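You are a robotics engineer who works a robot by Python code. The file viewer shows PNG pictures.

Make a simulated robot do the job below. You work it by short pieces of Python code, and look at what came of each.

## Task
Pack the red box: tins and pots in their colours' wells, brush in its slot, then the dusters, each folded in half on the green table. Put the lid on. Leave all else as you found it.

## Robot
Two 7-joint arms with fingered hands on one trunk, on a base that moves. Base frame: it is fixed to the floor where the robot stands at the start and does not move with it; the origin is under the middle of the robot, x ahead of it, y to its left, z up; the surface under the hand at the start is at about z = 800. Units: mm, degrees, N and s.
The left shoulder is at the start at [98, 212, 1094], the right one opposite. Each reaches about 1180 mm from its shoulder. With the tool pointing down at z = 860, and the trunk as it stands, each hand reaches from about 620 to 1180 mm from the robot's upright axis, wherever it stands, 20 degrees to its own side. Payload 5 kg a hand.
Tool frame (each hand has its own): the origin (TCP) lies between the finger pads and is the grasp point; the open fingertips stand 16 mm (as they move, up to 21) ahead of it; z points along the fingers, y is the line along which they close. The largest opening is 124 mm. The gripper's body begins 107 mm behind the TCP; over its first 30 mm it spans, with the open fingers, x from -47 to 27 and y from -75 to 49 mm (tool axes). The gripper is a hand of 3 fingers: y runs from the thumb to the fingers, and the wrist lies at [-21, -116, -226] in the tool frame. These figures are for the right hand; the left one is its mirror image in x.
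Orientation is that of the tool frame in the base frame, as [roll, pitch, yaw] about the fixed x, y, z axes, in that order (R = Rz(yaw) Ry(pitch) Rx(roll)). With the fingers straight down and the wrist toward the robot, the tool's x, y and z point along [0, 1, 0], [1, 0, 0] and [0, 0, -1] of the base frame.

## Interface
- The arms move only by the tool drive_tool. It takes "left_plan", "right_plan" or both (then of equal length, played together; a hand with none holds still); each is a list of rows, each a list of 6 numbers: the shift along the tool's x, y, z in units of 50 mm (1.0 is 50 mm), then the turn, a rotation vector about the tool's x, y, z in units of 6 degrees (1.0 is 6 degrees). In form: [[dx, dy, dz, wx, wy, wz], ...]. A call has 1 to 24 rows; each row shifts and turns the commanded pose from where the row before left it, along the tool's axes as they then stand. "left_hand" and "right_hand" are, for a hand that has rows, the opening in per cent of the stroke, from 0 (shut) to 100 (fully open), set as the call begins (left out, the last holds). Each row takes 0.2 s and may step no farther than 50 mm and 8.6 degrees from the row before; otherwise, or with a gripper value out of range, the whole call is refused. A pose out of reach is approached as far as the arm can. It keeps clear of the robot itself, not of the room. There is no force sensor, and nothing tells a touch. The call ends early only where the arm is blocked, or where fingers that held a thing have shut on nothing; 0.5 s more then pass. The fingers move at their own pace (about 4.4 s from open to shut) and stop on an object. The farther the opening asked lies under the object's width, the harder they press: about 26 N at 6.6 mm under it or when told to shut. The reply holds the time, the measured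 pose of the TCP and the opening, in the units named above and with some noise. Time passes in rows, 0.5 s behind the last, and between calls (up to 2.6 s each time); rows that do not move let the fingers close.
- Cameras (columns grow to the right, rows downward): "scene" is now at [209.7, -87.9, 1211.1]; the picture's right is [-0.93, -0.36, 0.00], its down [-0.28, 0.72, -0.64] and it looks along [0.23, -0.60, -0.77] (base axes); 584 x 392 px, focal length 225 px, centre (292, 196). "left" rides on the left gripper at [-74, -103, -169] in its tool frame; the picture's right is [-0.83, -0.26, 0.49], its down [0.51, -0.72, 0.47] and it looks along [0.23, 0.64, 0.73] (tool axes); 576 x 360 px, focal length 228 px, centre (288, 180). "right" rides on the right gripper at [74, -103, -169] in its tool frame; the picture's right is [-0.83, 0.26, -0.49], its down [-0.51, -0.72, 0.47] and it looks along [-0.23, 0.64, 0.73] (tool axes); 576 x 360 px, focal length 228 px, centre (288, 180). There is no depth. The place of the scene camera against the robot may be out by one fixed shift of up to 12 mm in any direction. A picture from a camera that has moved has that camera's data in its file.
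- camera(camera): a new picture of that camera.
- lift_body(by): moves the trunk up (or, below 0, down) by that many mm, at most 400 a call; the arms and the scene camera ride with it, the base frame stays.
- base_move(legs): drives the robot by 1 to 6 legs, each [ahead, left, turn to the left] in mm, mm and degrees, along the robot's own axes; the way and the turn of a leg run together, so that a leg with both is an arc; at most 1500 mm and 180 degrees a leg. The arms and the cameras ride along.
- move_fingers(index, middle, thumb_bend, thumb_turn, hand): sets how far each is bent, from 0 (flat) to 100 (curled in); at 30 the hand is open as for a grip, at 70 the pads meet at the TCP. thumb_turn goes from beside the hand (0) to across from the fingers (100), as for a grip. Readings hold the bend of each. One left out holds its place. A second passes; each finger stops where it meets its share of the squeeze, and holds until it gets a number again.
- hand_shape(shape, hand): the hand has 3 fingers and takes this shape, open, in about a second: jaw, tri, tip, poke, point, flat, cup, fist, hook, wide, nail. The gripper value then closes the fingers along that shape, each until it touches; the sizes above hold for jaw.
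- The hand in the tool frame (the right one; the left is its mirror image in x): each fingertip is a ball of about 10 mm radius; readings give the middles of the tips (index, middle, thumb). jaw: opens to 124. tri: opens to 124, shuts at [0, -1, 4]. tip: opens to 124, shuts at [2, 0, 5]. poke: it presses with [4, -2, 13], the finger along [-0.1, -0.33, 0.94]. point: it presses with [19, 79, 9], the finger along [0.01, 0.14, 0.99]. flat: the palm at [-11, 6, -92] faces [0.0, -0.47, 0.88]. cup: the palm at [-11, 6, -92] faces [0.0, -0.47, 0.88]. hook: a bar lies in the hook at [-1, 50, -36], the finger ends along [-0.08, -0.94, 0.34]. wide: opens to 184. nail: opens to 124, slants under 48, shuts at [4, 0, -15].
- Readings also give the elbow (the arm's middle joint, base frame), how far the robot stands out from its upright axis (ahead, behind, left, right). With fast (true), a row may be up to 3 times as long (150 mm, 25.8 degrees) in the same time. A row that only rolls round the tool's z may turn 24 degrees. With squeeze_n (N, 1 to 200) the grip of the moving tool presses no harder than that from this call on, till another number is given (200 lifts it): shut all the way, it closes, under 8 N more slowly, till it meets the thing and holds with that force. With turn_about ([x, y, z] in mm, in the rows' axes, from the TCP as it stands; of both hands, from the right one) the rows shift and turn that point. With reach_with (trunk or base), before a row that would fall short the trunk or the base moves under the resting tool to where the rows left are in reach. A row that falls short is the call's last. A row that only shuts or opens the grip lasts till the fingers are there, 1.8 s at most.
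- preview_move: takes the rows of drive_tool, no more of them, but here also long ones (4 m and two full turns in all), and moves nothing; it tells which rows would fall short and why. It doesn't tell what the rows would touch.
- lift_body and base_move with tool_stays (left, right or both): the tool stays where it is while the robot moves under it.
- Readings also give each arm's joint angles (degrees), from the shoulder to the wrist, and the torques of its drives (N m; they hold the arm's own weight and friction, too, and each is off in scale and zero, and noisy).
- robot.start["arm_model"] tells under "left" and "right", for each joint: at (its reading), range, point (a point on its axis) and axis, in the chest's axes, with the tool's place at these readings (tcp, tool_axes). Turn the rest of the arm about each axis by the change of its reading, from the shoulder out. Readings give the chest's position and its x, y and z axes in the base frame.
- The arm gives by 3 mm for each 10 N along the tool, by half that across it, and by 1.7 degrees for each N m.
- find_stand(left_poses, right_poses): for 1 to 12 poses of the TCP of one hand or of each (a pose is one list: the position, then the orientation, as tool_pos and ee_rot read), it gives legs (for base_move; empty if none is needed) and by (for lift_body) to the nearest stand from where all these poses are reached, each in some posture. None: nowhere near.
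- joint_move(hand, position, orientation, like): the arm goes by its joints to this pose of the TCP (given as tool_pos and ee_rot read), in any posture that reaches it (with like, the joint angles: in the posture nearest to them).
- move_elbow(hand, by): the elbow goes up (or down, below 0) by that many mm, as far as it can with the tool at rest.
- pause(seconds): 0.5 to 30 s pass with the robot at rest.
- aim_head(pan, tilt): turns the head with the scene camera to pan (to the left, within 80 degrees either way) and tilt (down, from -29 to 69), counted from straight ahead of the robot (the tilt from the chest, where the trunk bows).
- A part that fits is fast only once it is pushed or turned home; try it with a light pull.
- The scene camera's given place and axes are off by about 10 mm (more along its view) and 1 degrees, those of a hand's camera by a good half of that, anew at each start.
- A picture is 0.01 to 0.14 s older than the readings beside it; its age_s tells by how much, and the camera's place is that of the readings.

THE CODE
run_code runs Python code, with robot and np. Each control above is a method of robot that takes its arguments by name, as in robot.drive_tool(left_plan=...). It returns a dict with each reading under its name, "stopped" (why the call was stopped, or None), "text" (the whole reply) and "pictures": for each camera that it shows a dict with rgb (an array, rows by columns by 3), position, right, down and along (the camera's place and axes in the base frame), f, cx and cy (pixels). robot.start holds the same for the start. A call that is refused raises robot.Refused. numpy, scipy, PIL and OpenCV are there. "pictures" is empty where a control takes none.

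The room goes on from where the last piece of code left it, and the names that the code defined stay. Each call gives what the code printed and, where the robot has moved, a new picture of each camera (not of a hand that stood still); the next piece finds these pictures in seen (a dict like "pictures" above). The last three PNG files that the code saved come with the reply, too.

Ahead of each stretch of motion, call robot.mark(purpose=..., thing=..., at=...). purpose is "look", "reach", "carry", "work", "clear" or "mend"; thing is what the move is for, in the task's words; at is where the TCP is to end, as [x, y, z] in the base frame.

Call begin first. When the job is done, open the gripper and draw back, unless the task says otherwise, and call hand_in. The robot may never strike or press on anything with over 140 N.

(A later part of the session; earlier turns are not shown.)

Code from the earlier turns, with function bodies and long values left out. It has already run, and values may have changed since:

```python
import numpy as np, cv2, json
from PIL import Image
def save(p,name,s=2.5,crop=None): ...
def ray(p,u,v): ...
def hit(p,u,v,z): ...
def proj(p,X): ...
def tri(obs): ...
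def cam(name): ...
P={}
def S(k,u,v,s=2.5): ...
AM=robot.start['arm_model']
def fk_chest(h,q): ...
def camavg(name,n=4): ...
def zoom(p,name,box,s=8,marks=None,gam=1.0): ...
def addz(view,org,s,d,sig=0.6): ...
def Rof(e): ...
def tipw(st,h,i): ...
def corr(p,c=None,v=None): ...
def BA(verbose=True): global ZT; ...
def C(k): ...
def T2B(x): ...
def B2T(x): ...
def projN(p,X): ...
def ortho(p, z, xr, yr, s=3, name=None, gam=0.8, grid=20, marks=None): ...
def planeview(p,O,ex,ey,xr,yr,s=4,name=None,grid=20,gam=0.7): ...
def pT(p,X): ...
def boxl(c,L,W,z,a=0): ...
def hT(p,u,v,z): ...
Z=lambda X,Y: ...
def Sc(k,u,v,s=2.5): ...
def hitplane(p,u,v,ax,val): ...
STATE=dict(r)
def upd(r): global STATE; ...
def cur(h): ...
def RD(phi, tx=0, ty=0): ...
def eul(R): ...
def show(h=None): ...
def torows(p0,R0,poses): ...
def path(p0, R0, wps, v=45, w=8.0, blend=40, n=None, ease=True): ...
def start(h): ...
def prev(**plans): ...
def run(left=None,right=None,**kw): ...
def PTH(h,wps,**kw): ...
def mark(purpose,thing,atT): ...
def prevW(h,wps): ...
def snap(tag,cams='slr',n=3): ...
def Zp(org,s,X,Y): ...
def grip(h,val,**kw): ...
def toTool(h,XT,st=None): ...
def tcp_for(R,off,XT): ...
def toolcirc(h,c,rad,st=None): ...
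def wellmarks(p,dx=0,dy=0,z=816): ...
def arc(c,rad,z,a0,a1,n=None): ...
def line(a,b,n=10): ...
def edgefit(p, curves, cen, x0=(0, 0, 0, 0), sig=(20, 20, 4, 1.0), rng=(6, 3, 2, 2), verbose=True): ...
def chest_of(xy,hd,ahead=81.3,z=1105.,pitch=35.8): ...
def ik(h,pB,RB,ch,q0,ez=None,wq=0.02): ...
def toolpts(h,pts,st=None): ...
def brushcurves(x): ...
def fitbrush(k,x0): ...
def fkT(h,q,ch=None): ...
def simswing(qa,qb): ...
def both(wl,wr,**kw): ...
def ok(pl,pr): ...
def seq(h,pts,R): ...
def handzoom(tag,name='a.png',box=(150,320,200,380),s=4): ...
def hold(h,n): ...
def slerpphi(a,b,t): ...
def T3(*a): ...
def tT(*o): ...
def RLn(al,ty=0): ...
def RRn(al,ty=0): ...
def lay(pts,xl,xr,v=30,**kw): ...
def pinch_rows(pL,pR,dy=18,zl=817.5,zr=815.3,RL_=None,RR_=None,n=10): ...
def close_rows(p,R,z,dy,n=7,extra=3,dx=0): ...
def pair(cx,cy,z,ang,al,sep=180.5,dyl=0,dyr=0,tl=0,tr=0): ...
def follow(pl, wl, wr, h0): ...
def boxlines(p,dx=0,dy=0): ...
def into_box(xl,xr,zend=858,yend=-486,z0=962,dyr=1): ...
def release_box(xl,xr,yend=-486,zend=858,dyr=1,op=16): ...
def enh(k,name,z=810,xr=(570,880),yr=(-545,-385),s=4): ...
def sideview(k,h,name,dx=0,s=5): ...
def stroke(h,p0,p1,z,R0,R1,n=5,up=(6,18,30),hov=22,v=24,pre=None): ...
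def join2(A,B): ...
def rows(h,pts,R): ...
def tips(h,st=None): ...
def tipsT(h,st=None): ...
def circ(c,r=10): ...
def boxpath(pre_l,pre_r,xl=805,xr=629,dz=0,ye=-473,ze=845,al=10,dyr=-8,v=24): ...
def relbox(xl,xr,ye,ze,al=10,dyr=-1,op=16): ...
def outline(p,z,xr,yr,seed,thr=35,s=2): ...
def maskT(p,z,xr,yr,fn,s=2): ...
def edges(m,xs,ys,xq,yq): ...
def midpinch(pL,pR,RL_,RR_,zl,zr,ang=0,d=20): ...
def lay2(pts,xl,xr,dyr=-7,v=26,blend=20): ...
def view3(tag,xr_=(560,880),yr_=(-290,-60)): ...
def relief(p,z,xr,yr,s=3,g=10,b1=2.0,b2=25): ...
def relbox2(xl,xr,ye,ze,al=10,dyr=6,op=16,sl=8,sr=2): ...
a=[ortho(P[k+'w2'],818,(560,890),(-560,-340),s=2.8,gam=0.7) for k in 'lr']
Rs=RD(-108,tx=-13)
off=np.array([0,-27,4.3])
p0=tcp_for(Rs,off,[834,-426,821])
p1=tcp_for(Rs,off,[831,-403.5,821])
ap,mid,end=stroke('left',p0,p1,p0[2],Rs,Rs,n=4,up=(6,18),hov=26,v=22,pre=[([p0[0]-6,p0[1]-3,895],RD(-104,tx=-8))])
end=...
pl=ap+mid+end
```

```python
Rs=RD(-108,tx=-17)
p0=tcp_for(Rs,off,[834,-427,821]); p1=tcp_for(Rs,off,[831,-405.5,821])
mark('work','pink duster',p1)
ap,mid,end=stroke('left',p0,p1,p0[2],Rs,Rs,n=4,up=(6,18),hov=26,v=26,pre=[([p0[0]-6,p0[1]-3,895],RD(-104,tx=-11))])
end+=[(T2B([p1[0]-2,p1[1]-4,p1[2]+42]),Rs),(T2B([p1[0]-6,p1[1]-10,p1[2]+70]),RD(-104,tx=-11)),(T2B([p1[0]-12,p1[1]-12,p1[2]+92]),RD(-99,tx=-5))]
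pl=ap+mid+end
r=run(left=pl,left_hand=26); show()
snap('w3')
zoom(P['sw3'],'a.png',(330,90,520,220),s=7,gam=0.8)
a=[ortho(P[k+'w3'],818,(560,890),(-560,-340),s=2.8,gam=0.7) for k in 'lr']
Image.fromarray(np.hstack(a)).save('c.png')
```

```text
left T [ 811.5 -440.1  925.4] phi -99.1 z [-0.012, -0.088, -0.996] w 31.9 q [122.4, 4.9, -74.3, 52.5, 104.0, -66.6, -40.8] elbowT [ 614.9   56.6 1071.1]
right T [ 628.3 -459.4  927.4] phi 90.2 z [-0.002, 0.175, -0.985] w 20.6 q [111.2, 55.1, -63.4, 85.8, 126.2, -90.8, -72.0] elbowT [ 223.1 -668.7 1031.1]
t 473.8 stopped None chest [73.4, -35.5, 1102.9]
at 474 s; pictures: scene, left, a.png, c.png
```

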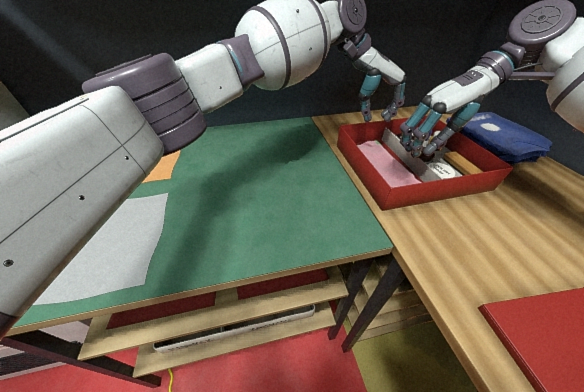

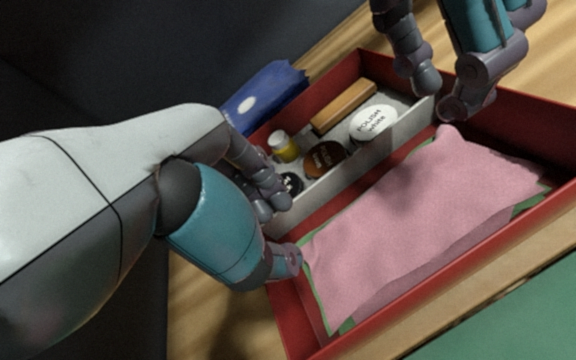

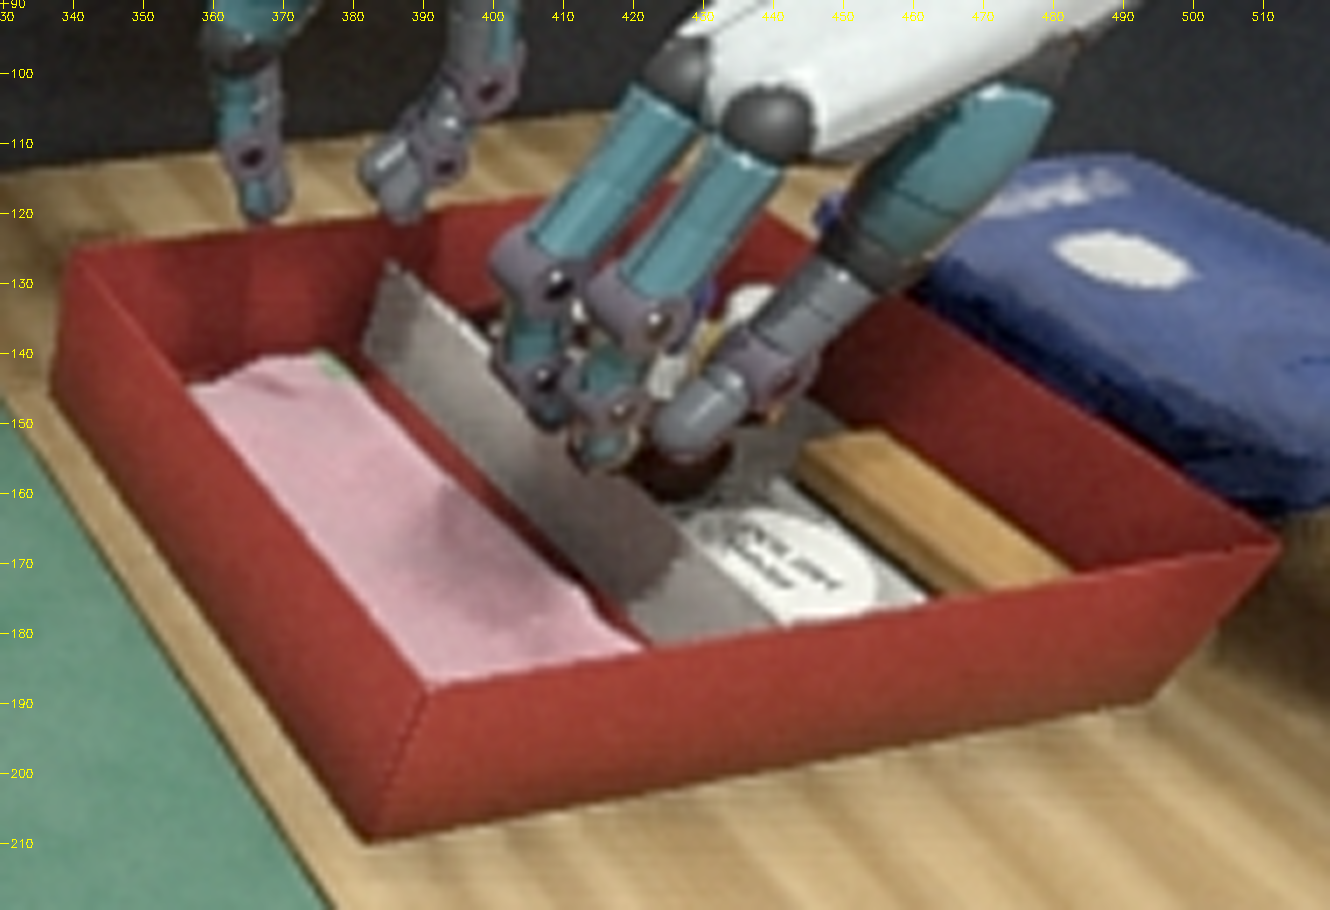

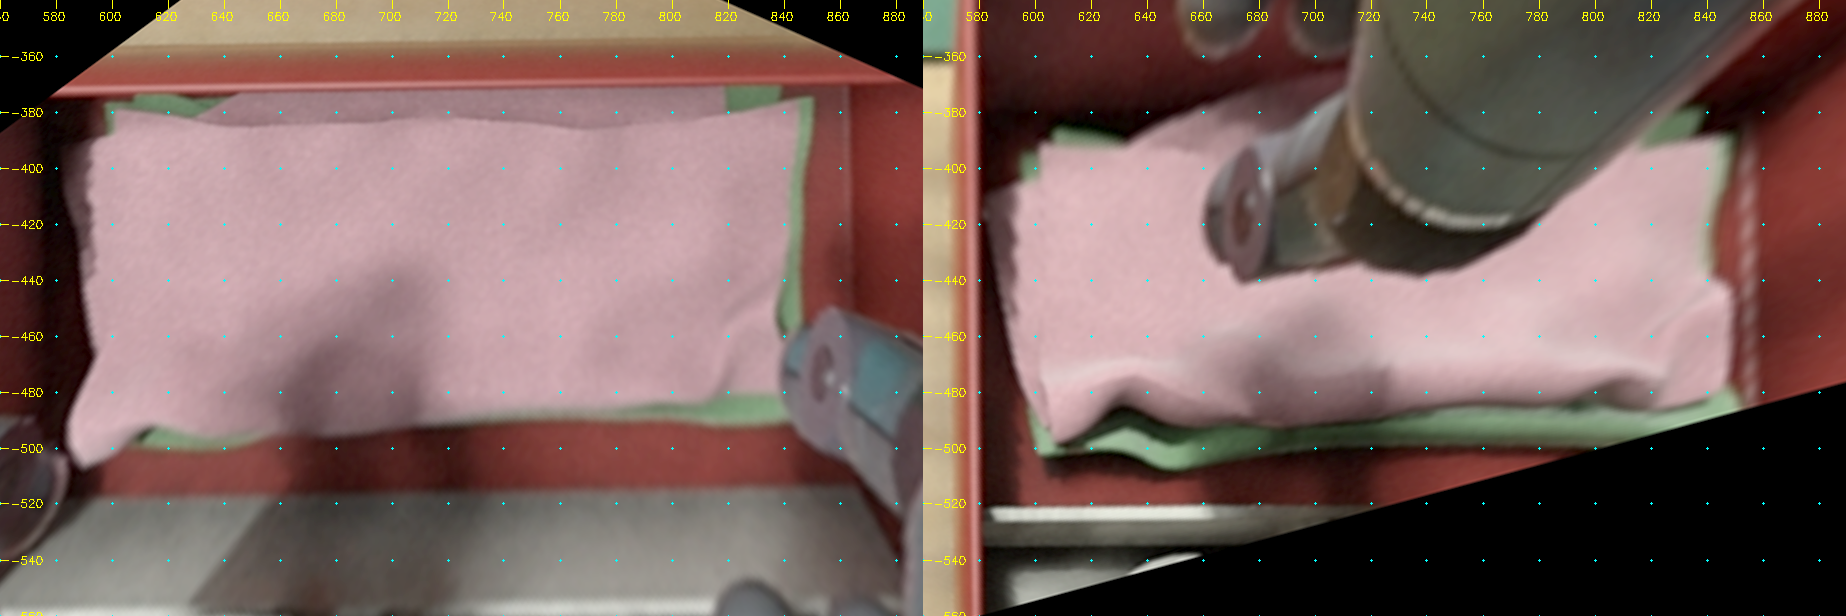

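```python
def px(u,v,x0=330,y0=90,s=7): return x0+u/s-.5,y0+v/s-.5
for tag,cs in (('w2',[(88,243),(429,680),(1297,546)]),('w3',[(74,252),(427,686),(1281,544)])):
    print(tag,[hT(P['s'+tag],*px(*c),875).round(1).tolist() for c in cs])
ortho(P['sy9'],803,(470,1110),(110,480),s=2.2,name='a.png')
ortho(P['sx7'],803,(470,1110),(110,480),s=2.2,name='c.png')
print(STATE['robot x, y, heading'],STATE['stands out'],STATE['trunk travel left (down, up)'])
```

```text
w2 [[880.5, -366.2, 875.0], [583.4, -365.8, 875.0], [580.5, -699.9, 875.0]]
w3 [[872.7, -356.3, 875.0], [580.2, -362.9, 875.0], [582.0, -693.9, 875.0]]
[0.6, -1.1, -26.0] [970.0, 300.0, 310.0, 670.0] [-280.0, 283.0]
at 474 s; pictures: a.png, c.png
```

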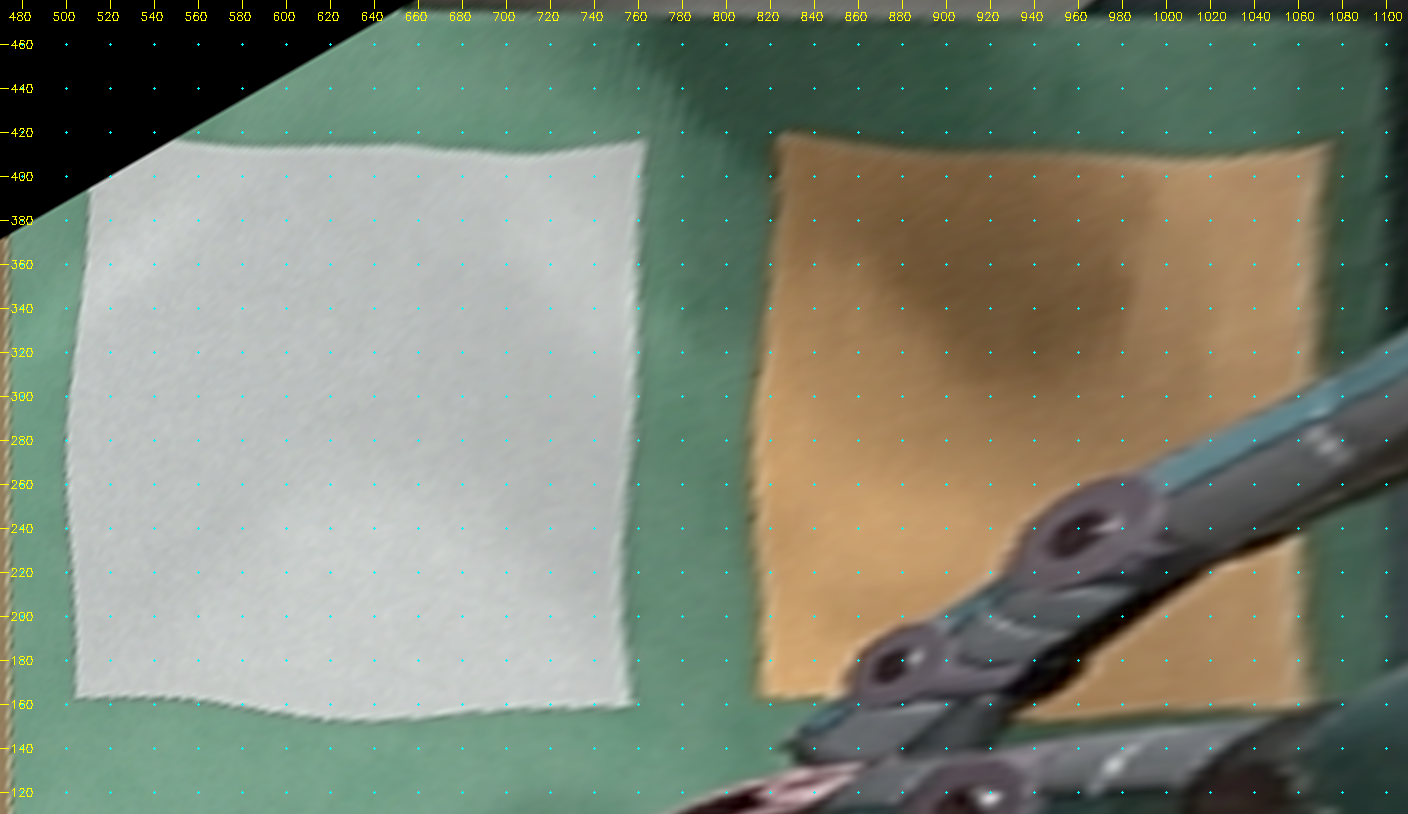

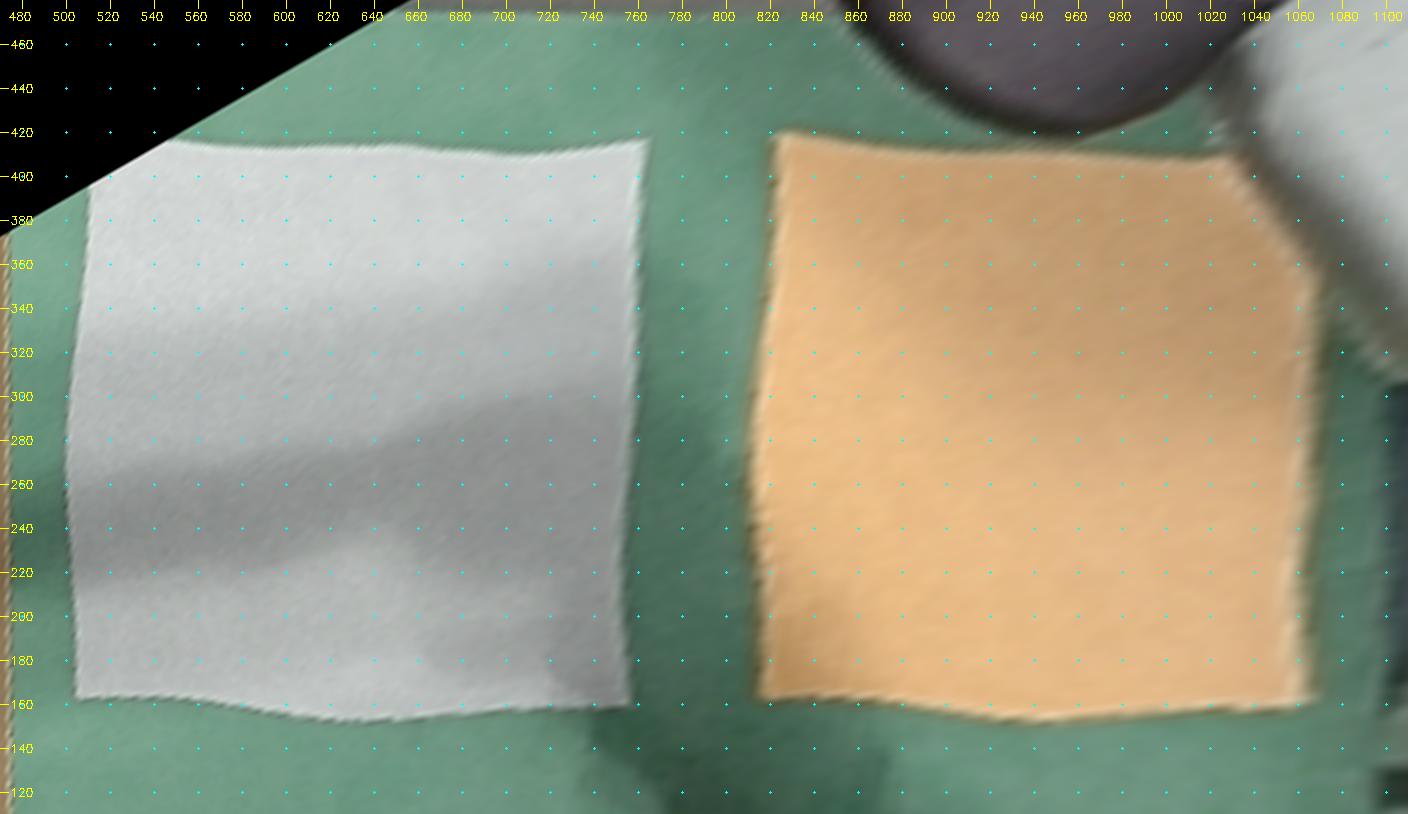

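```python
def pose(pT,R): return [*map(float,T2B(pT)),*map(float,eul(R))]
gL=[pose([718,280,817],RLn(0)),pose([718,300,970],RLn(0))]; gR=[pose([530,280,815],RRn(0)),pose([530,300,970],RRn(0))]
oL=[pose([1012,280,817],RD(-90,ty=3)),pose([1005,300,960],RD(-90,ty=3))]; oR=[pose([838,280,815],RRn(0)),pose([830,300,960],RRn(0))]
bL=[pose([797,-475,850],RLn(10)),pose([797,-365,922],RLn(6))]; bR=[pose([625,-475,850],RRn(10)),pose([625,-365,922],RRn(6))]
for nm,L,R_ in (('grey',gL,gR),('orange',oL,oR),('g+o',gL+oL,gR+oR),('g+box',gL+bL,gR+bR),('all',gL+oL+bL,gR+oR+bR)):
    x_=robot.find_stand(left_poses=L,right_poses=R_); print(nm,x_['text'][:300])
```

```text
grey legs: []
by: -200.0
orange legs: [[150.0, 150.0, 0.0]]
by: -200.0
g+o legs: [[225.0, 150.0, 0.0]]
by: 200.0
g+box legs: [[150.0, 0.0, 0.0]]
by: -200.0
all legs: [[225.0, 0.0, 0.0]]
by: -200.0
at 474 s; pictures: scene
```

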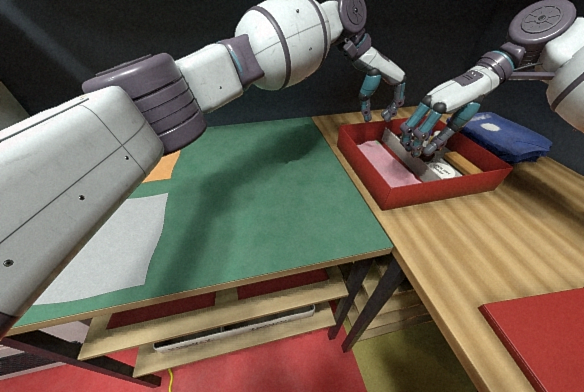

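```python
print(STATE['chest position'],STATE['chest axes'])
qL0=np.array([115,45,-78,90,100,-65,-35.]); qR0=np.array([115,25,-78,100,100,-68,-30.])
def test(xyT,hd,items,z=1103.):
    xy=T2B([xyT[0],xyT[1],0])[:2]; ch=chest_of(xy,hd,ahead=81.3,z=z); out=[]
    for h,p,R in items:
        q,e,el=ik(h,T2B(p),R,ch,qL0 if h=='left' else qR0)
        lo,hi=np.array(AM[h]['range']).T; m=np.minimum(q-lo,hi-q)
        out.append('%s e%.0f m%.0f(q%d) q4=%.0f'%(h[0],e,m.min(),m.argmin()+1,q[3]))
    return out
items=dict(grey=[('left',[718,280,817],RLn(0)),('right',[530,280,815],RRn(0)),('right',[530,300,970],RRn(0))],
 orange=[('left',[1012,280,817],RD(-90,ty=3)),('right',[838,280,815],RRn(0)),('right',[830,300,960],RRn(0))],
 box=[('left',[797,-470,850],RLn(10)),('right',[625,-470,850],RRn(10))],
 lay=[('left',[797,-200,827],RLn(0)),('right',[625,-200,827],RRn(0))])
print(AM['left']['range'],AM['right']['range'])
for xyT in ((0,0),(70,0),(70,60)):
  for hd in (-26,-18,-10,-2):
    print(xyT,hd)
    for k,v in items.items(): print('    ',k,test(xyT,hd,v))
```

```text
[73.4, -35.5, 1102.9] [[0.7287, -0.3537, -0.5864], [0.4366, 0.8996, 0.0], [0.5276, -0.256, 0.81]]
[[-66.0, 170.0], [-23.0, 147.0], [-147.0, 147.0], [2.0, 144.0], [-164.0, 164.0], [-115.0, 115.0], [-172.0, 172.0]] [[-66.0, 170.0], [-23.0, 147.0], [-147.0, 147.0], [2.0, 144.0], [-164.0, 164.0], [-115.0, 115.0], [-172.0, 172.0]]
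(0, 0) -26
     grey ['l e0 m41(q4) q4=103', 'r e0 m17(q2) q4=99', 'r e0 m14(q2) q4=96']
     orange ['l e0 m28(q6) q4=35', 'r e16 m2(q2) q4=41', 'r e21 m2(q2) q4=43']
     box ['l e0 m19(q2) q4=44', 'r e0 m27(q6) q4=85']
     lay ['l e0 m54(q6) q4=87', 'r e0 m39(q4) q4=105']
(0, 0) -18
     grey ['l e0 m44(q4) q4=100', 'r e0 m26(q2) q4=105', 'r e0 m23(q2) q4=101']
     orange ['l e0 m16(q4) q4=18', 'r e0 m10(q2) q4=43', 'r e0 m7(q2) q4=41']
     box ['l e0 m3(q2) q4=26', 'r e0 m31(q6) q4=90']
     lay ['l e0 m46(q2) q4=80', 'r e0 m34(q4) q4=110']
(0, 0) -10
     grey ['l e0 m42(q6) q4=96', 'r e0 m34(q4) q4=110', 'r e0 m32(q2) q4=106']
     orange ['l e12 m7(q4) q4=9', 'r e0 m23(q2) q4=55', 'r e0 m21(q2) q4=53']
     box ['l e31 m2(q2) q4=39', 'r e0 m30(q5) q4=93']
     lay ['l e0 m35(q2) q4=73', 'r e0 m29(q4) q4=115']
(0, 0) -2
     grey ['l e0 m40(q6) q4=91', 'r e0 m29(q4) q4=115', 'r e0 m33(q4) q4=111']
     orange ['l e28 m7(q4) q4=9', 'r e0 m36(q2) q4=64', 'r e0 m33(q2) q4=63']
     box ['l e71 m2(q2) q4=51', 'r e0 m27(q5) q4=95']
     lay ['l e0 m23(q2) q4=65', 'r e0 m26(q4) q4=118']
(70, 0) -26
     grey ['l e0 m30(q4) q4=114', 'r e0 m17(q2) q4=109', 'r e0 m14(q2) q4=105']
     orange ['l e0 m35(q6) q4=60', 'r e0 m6(q2) q4=55', 'r e0 m3(q2) q4=53']
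     box ['l e0 m24(q2) q4=61', 'r e0 m31(q6) q4=96']
     lay ['l e0 m45(q4) q4=99', 'r e0 m28(q4) q4=116']
(70, 0) -18
     grey ['l e0 m33(q4) q4=111', 'r e0 m25(q2) q4=113', 'r e0 m22(q2) q4=110']
     orange ['l e0 m33(q6) q4=54', 'r e0 m17(q2) q4=64', 'r e0 m15(q2) q4=62']
     box ['l e0 m12(q2) q4=51', 'r e0 m32(q5) q4=100']
     lay ['l e0 m50(q2) q4=93', 'r e0 m23(q4) q4=121']
(70, 0) -10
     grey ['l e0 m37(q4) q4=107', 'r e0 m26(q4) q4=118', 'r e0 m30(q4) q4=114']
     orange ['l e0 m31(q6) q4=45', 'r e0 m29(q2) q4=72', 'r e0 m26(q2) q4=70']
     box ['l e10 m2(q2) q4=46', 'r e0 m28(q5) q4=103']
     lay ['l e0 m39(q2) q4=87', 'r e0 m19(q4) q4=125']
(70, 0) -2
     grey ['l e0 m41(q4) q4=103', 'r e0 m22(q4) q4=122', 'r e0 m25(q4) q4=119']
     orange ['l e0 m29(q6) q4=32', 'r e0 m40(q2) q4=79', 'r e0 m38(q2) q4=78']
     box ['l e51 m2(q2) q4=58', 'r e0 m27(q5) q4=104']
     lay ['l e0 m28(q2) q4=80', 'r e0 m16(q4) q4=128']
(70, 60) -26
     grey ['l e0 m27(q4) q4=117', 'r e0 m25(q2) q4=115', 'r e0 m21(q2) q4=112']
     orange ['l e0 m38(q6) q4=64', 'r e0 m13(q2) q4=62', 'r e0 m10(q2) q4=61']
     box ['l e0 m15(q2) q4=48', 'r e0 m26(q6) q4=89']
     lay ['l e0 m50(q4) q4=94', 'r e0 m30(q4) q4=114']
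(70, 60) -18
     grey ['l e0 m30(q4) q4=114', 'r e0 m25(q4) q4=119', 'r e0 m28(q4) q4=116']
     orange ['l e0 m36(q6) q4=58', 'r e0 m24(q2) q4=71', 'r e0 m22(q2) q4=69']
     box ['l e4 m2(q2) q4=37', 'r e0 m30(q6) q4=93']
     lay ['l e0 m43(q2) q4=88', 'r e0 m25(q4) q4=119']
(70, 60) -10
     grey ['l e0 m34(q4) q4=110', 'r e0 m20(q4) q4=124', 'r e0 m23(q4) q4=121']
     orange ['l e0 m34(q6) q4=49', 'r e0 m36(q2) q4=78', 'r e0 m33(q2) q4=77']
     box ['l e41 m2(q2) q4=49', 'r e0 m27(q5) q4=95']
     lay ['l e0 m32(q2) q4=81', 'r e0 m21(q4) q4=123']
(70, 60) -2
     grey ['l e0 m39(q4) q4=105', 'r e0 m16(q4) q4=128', 'r e0 m19(q4) q4=125']
     orange ['l e0 m32(q6) q4=37', 'r e0 m47(q2) q4=85', 'r e0 m44(q2) q4=84']
     box ['l e85 m2(q2) q4=60', 'r e0 m26(q5) q4=97']
     lay ['l e0 m22(q2) q4=74', 'r e0 m18(q4) q4=126']
at 474 s; pictures: none, as the robot has not moved
```

```python
zoom(P['ry9'],'a.png',(200,0,520,200),s=5,gam=0.55)
zoom(P['rx7'],'c.png',(230,0,550,200),s=5,gam=0.55)
zoom(P['sy9'],'d.png',(0,0,200,260),s=4,gam=0.55)
print([k for k in P if k[0]=='s'][:12])
```

```text
['s0', 's1', 's2', 's3', 's4', 's5', 's7', 's9', 's11', 's13', 's15', 's17']
at 474 s; pictures: a.png, c.png, d.png
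```

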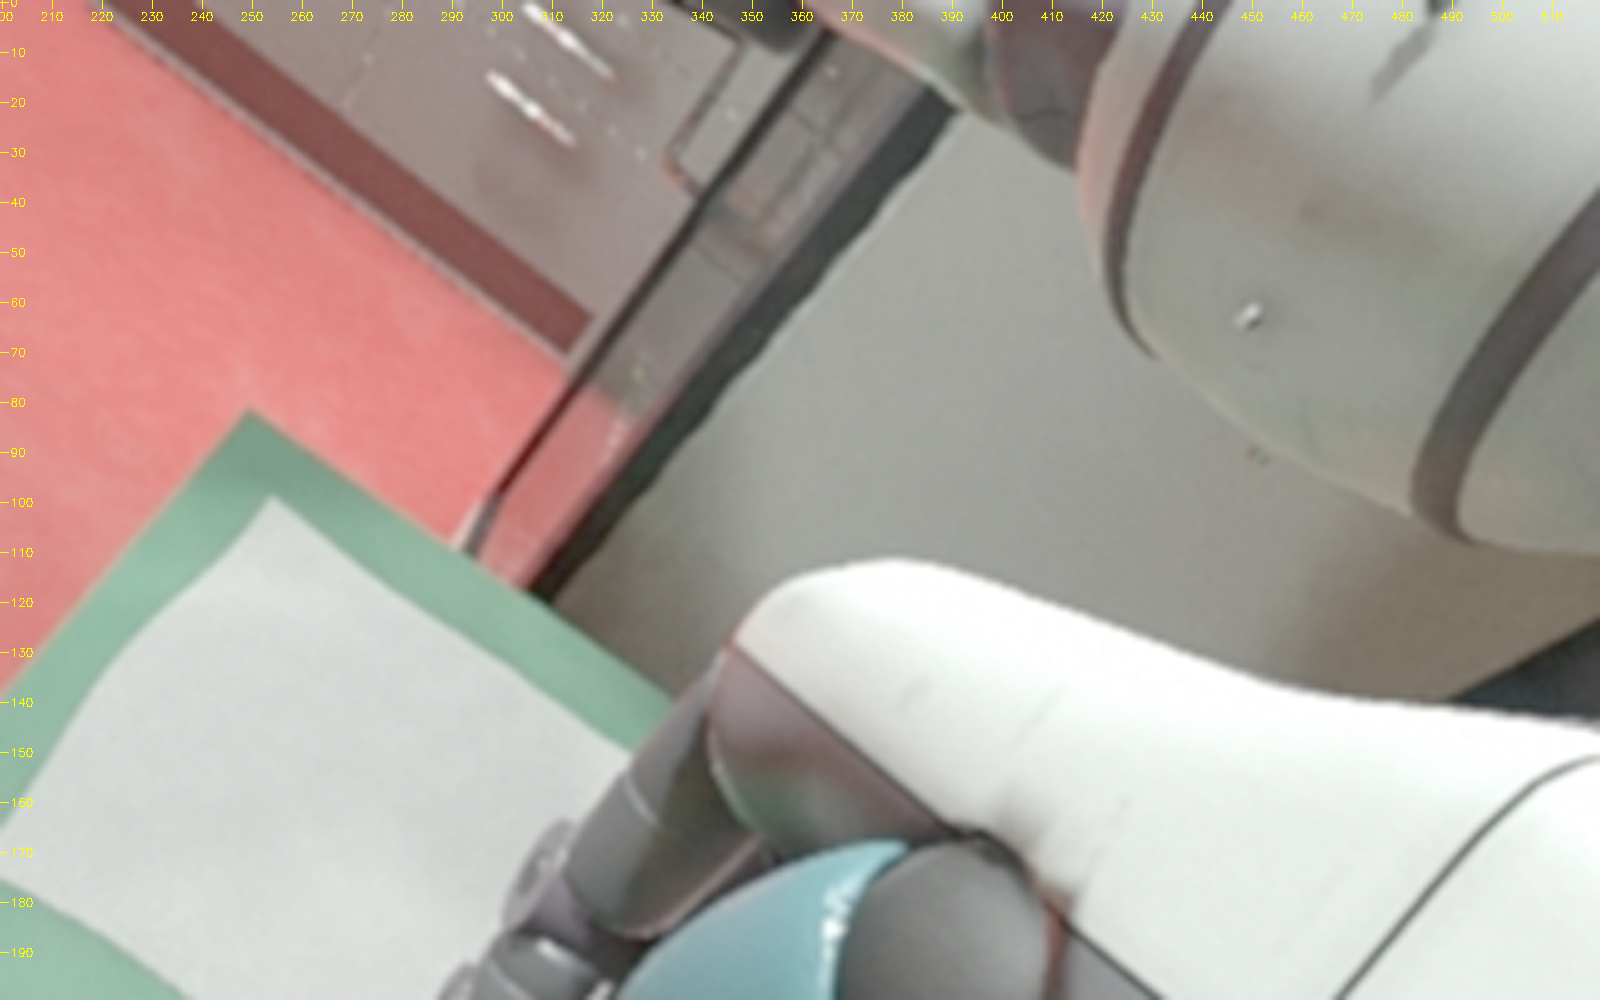

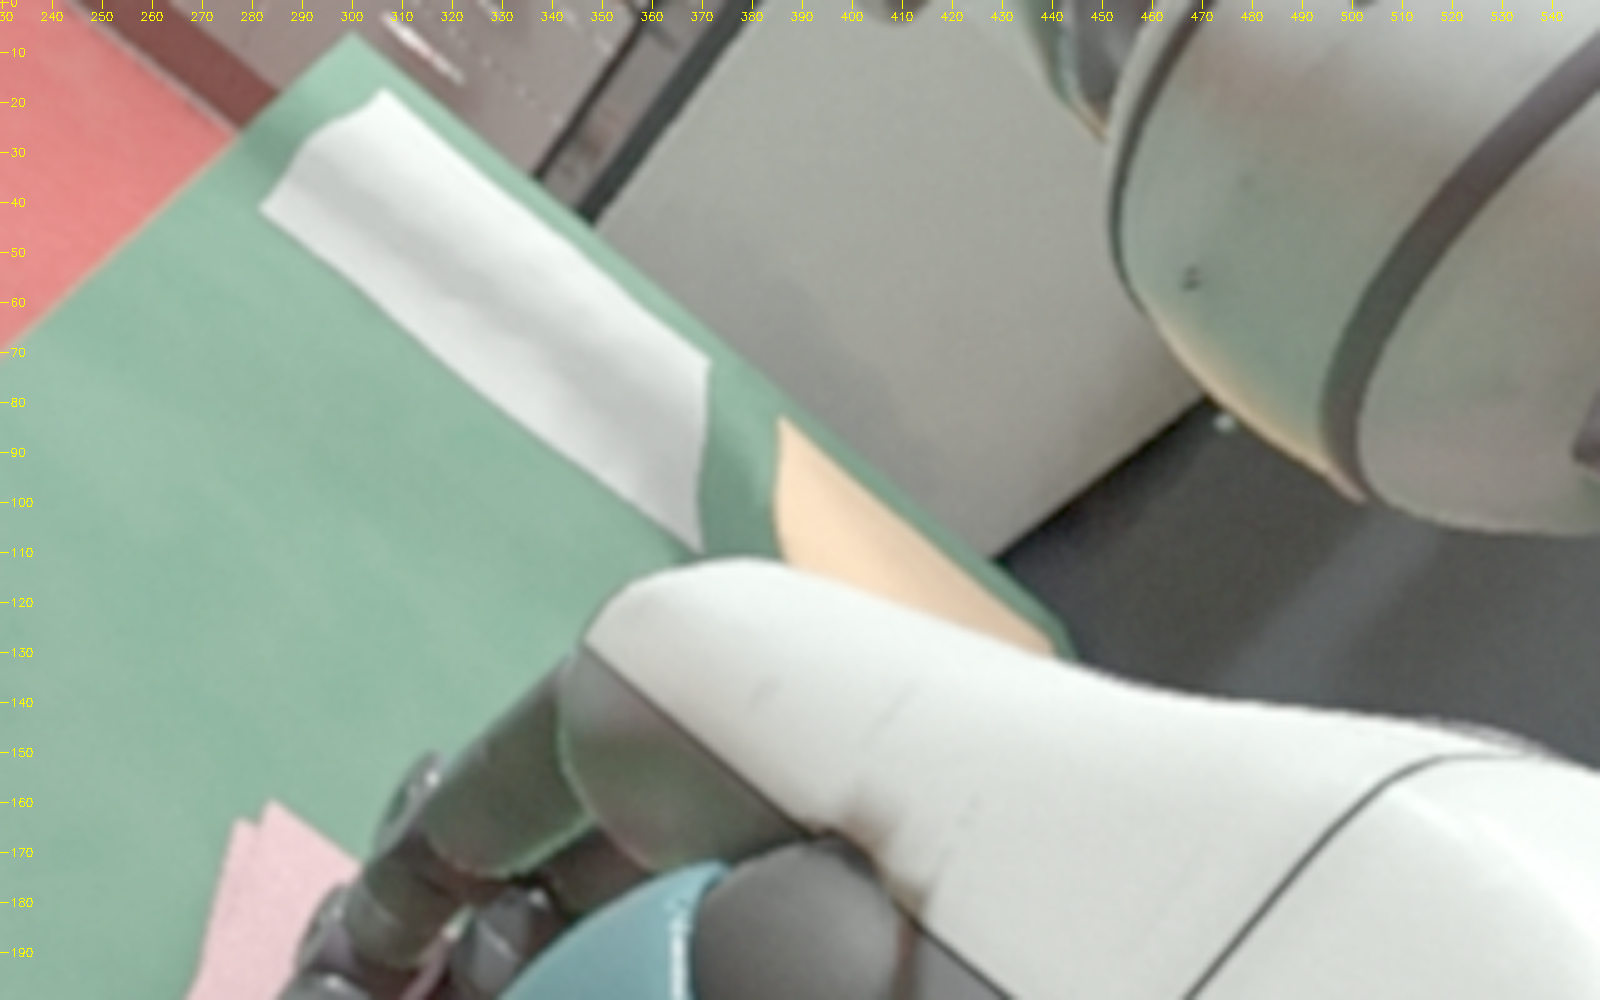

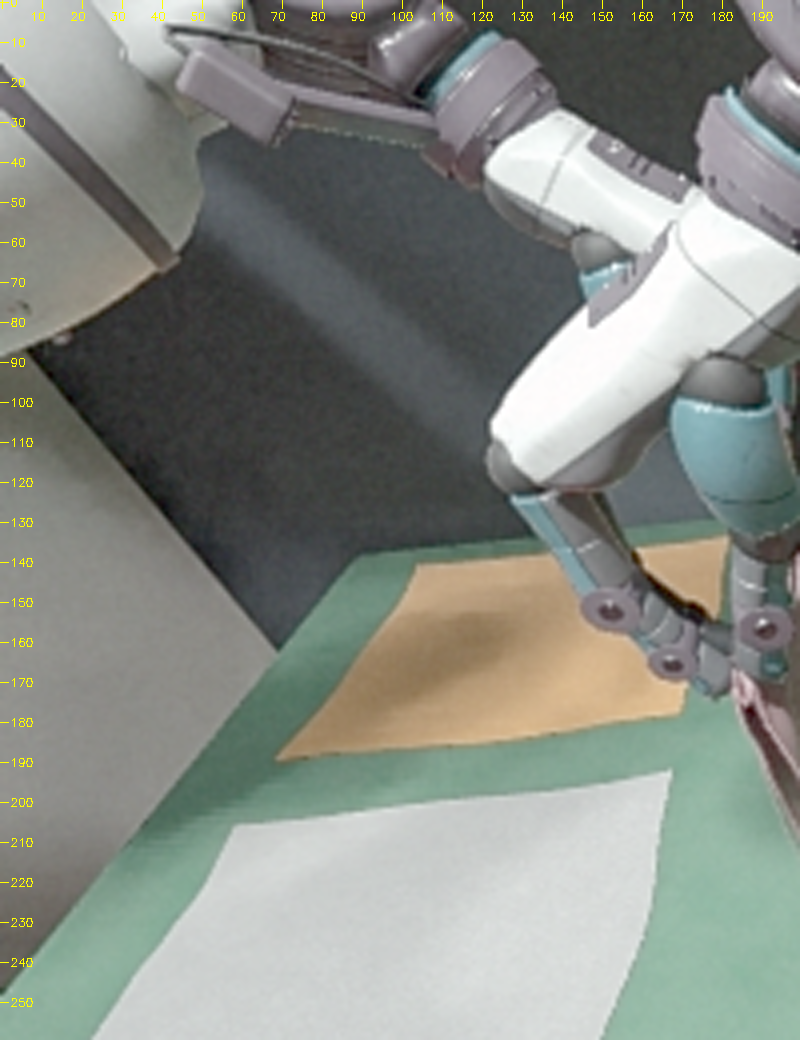

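```python
def bearing(p,u,v):
    d=p['along']*p['f']+p['right']*(u-p['cx'])+p['down']*(v-p['cy']); d=B2T(d); return B2T(p['position'])[:2],d[:2]/np.linalg.norm(d[:2])
def inter(L):
    A=np.array([[-d[1],d[0]] for c,d in L]); b=np.array([-d[1]*c[0]+d[0]*c[1] for c,d in L]); x=np.linalg.lstsq(A,b,rcond=None)[0]; return x.round(),(A@x-b).round(1)
back=inter([bearing(P['sy9'],69,162),bearing(P['sy9'],7,86),bearing(P['rx7'],428,112),bearing(P['rx7'],470,79),bearing(P['ry9'],490,140)]); print('back',back)
for nm,ls in (('door',[('ry9',304,118),('ry9',386,18),('rx7',346,42),('rx7',378,1)]),('body',[('ry9',310,120),('ry9',391,22),('rx7',349,44.5),('rx7',385,0)]),('doorfar',[('ry9',297,100),('ry9',364,7),('rx7',337,35),('rx7',358,7)])):
    L=[bearing(P[k],u,v) for k,u,v in ls]; print(nm,inter(L),[round(c[0]+d[0]/d[1]*(back[0][1]-c[1])) for c,d in L])
xy=T2B([70,0,0])[:2]; ch=chest_of(xy,-20,z=1103.)
for p,R in (([718,280,817],RLn(0)),([718,300,970],RLn(0)),([1012,280,817],RD(-90,ty=3)),([1005,300,960],RD(-90,ty=3)),([900,280,960],RLn(0)),([797,200,940],RLn(0))):
    for ez in (1000,1080):
        q,e,el=ik('left',T2B(p),R,ch,qL0,ez=ez); print(p,'elbow',el,'wrist',B2T(T2B(p)+R@np.array([21,-116,-226])).round(),round(e,1))
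```

```text
back (array([1095.,  572.]), array([-5. ,  1.2, -0.1, -3.4,  7.2]))
door (array([665., 585.]), array([-0.7,  0.5, -2.3,  2.5])) [662, 663, 661, 666]
body (array([676., 553.]), array([ 1.7, -2.1, -2.9,  3.4])) [681, 677, 675, 681]
doorfar (array([ 664., 1133.]), array([-0.8, -0. , -3.2,  4.1])) [610, 610, 620, 625]
[718, 280, 817] elbow [ 367.8  634.1 1004.5] wrist [ 739.  396. 1043.] 0.0
[718, 280, 817] elbow [ 371.9  640.8 1077.8] wrist [ 739.  396. 1043.] 0.0
[718, 300, 970] elbow [ 397.3  621.5 1003.1] wrist [ 739.  416. 1196.] 0.0
[718, 300, 970] elbow [ 374.2  640.  1082.8] wrist [ 739.  416. 1196.] 0.0
[1012, 280, 817] elbow [ 585.8  465.  1001.5] wrist [1021.  396. 1044.] 0.0
[1012, 280, 817] elbow [ 587.2  477.2 1076.8] wrist [1021.  396. 1044.] 0.0
[1005, 300, 960] elbow [ 609.6  429.9 1006.7] wrist [1014.  416. 1187.] 0.0
[1005, 300, 960] elbow [ 588.4  475.8 1080.4] wrist [1014.  416. 1187.] 0.0
[900, 280, 960] elbow [ 538.1  522.7 1002.9] wrist [ 921.  396. 1186.] 0.0
[900, 280, 960] elbow [ 520.   551.  1079.8] wrist [ 921.  396. 1186.] 0.0
[797, 200, 940] elbow [ 490.3  565.  1002.3] wrist [ 818.  316. 1166.] 0.0
[797, 200, 940] elbow [ 477.   585.  1079.7] wrist [ 818.  316. 1166.] 0.0
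at 474 s; pictures: none, as the robot has not moved
```

```python
corner=np.array([660,560.])
def clear(el,wr):
    a=el[:2]; b=wr[:2]; t=np.clip((corner-a)@(b-a)/((b-a)@(b-a)),0,1); return np.linalg.norm(corner-a-t*(b-a))
for xyT,hd in (((0,0),-26),((0,0),-20),((70,0),-20),((-40,0),-26),((0,-30),-22)):
    xy=T2B([*xyT,0])[:2]; ch=chest_of(xy,hd,z=1103.); o=[]
    for p,R in (([718,282,817],RLn(0)),([708,282,817],RD(-90,ty=4)),([708,270,960],RD(-90,ty=4))):
        for ez in (940,1040):
            q,e,el=ik('left',T2B(p),R,ch,qL0,ez=ez); wr=B2T(T2B(p)+R@np.array([21,-116,-226])); o.append((el.round().tolist(),round(clear(el,wr))))
    print(xyT,hd,o)
# check the present stand with the robot's own planner
for pts in ([([718,282,836],RLn(0))],):
    pl,pr=both([([790,-300,935],RLn(0)),([725,200,890],RLn(0)),([718,282,836],RLn(0))],[([610,-310,935],RRn(0)),([540,195,890],RRn(0)),([530,280,836],RRn(0))],v=45,blend=40)
    print(len(pl)); print(robot.preview_move(left_plan=torows(*start('left'),pl),right_plan=torows(*start('right'),pr))['text'])
```

```text
(0, 0) -26 [([352.0, 587.0, 942.0], 111), ([351.0, 611.0, 1048.0], 104), ([331.0, 596.0, 941.0], 119), ([331.0, 621.0, 1050.0], 113), ([391.0, 565.0, 942.0], 126), ([357.0, 608.0, 1045.0], 119)]
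(0, 0) -20 [([353.0, 591.0, 943.0], 109), ([353.0, 615.0, 1041.0], 102), ([333.0, 602.0, 943.0], 118), ([333.0, 625.0, 1042.0], 112), ([391.0, 568.0, 943.0], 125), ([360.0, 611.0, 1043.0], 118)]
(70, 0) -20 [([368.0, 617.0, 942.0], 99), ([368.0, 640.0, 1045.0], 92), ([347.0, 625.0, 942.0], 110), ([348.0, 648.0, 1049.0], 104), ([411.0, 598.0, 942.0], 112), ([377.0, 637.0, 1045.0], 108)]
(-40, 0) -26 [([344.0, 570.0, 943.0], 117), ([343.0, 595.0, 1043.0], 110), ([323.0, 581.0, 942.0], 124), ([322.0, 606.0, 1046.0], 118), ([380.0, 546.0, 943.0], 134), ([348.0, 592.0, 1044.0], 125)]
(0, -30) -22 [([342.0, 566.0, 943.0], 118), ([340.0, 590.0, 1043.0], 112), ([321.0, 576.0, 942.0], 126), ([319.0, 600.0, 1046.0], 120), ([379.0, 545.0, 943.0], 134), ([346.0, 588.0, 1044.0], 127)]
19
every row is in reach
left fingertips at the last pose, as now bent (base frame): [[746.0, 124.0, 831.0], [769.0, 120.0, 831.0], [763.0, 174.0, 832.0]]
right fingertips at the last pose, as now bent (base frame): [[568.0, 200.0, 831.0], [592.0, 197.0, 831.0], [569.0, 159.0, 833.0]]
at 474 s; pictures: scene
```

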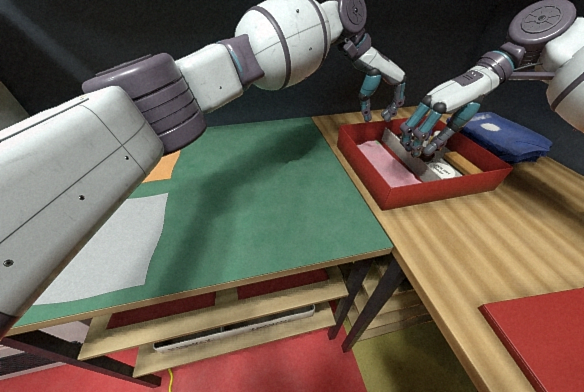

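```python
RLg=RD(-92,tx=-0.8,ty=1); RRg=RD(88,tx=-0.7)
pL=np.array([710,273.]); pR=np.array([528,272.])
mark('reach','grey duster',[*pL,817.5])
pl,pr=both([([790,-300,935],RLn(0)),([716,200,880],RLg),([*pL,838],RLg)],[([610,-310,935],RRn(0)),([535,198,880],RRg),([*pR,837],RRg)],v=46,blend=40)
good=ok(pl,pr); print(len(pl),good)
r=run(left=pl,right=pr,left_hand=44,right_hand=44,squeeze_n=20); show()
print('fridge clearance of forearm axis',clear(B2T(STATE['left_elbow']),B2T(toolpts('left',[21,-116,-226]))))
snap('v1')
tl,tr_=tipsT('left'),tipsT('right'); print(tl,tr_)
mk=[circ(c) for c in list(tl)+list(tr_)]
a=[ortho(P[k+'v1'],zz,(460,800),(120,460),s=2.6,marks=mk) for k,zz in (('l',807),('r',807))]
Image.fromarray(np.hstack(a)).save('a.png')
ortho(P['sv1'],803,(460,800),(120,460),s=2.6,name='c.png');
```

```text
18 True
left T [711.  273.7 837.6] phi -92.1 z [0.019, -0.016, -1.0] w 52.8 q [108.3, 85.1, -74.7, 104.5, 121.2, -68.3, -64.8] elbowT [ 349.3  614.6 1076.9]
right T [527.5 273.  836.4] phi 87.9 z [-0.003, 0.005, -1.0] w 53.1 q [120.3, -4.4, -89.0, 101.6, 83.2, -55.3, 2.9] elbowT [ 512.4 -285.8 1044.9]
t 477.9 stopped None chest [73.8, -35.6, 1102.5]
fridge clearance of forearm axis 108.73979216490264
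[[700.3 236.7 833.4]
 [726.1 236.  833.8]
 [712.8 311.4 833.7]] [[520.2 310.5 831.3]
 [545.5 308.7 831.4]
 [525.2 234.6 834. ]]
at 478 s; pictures: scene, right, left, a.png, c.png
```

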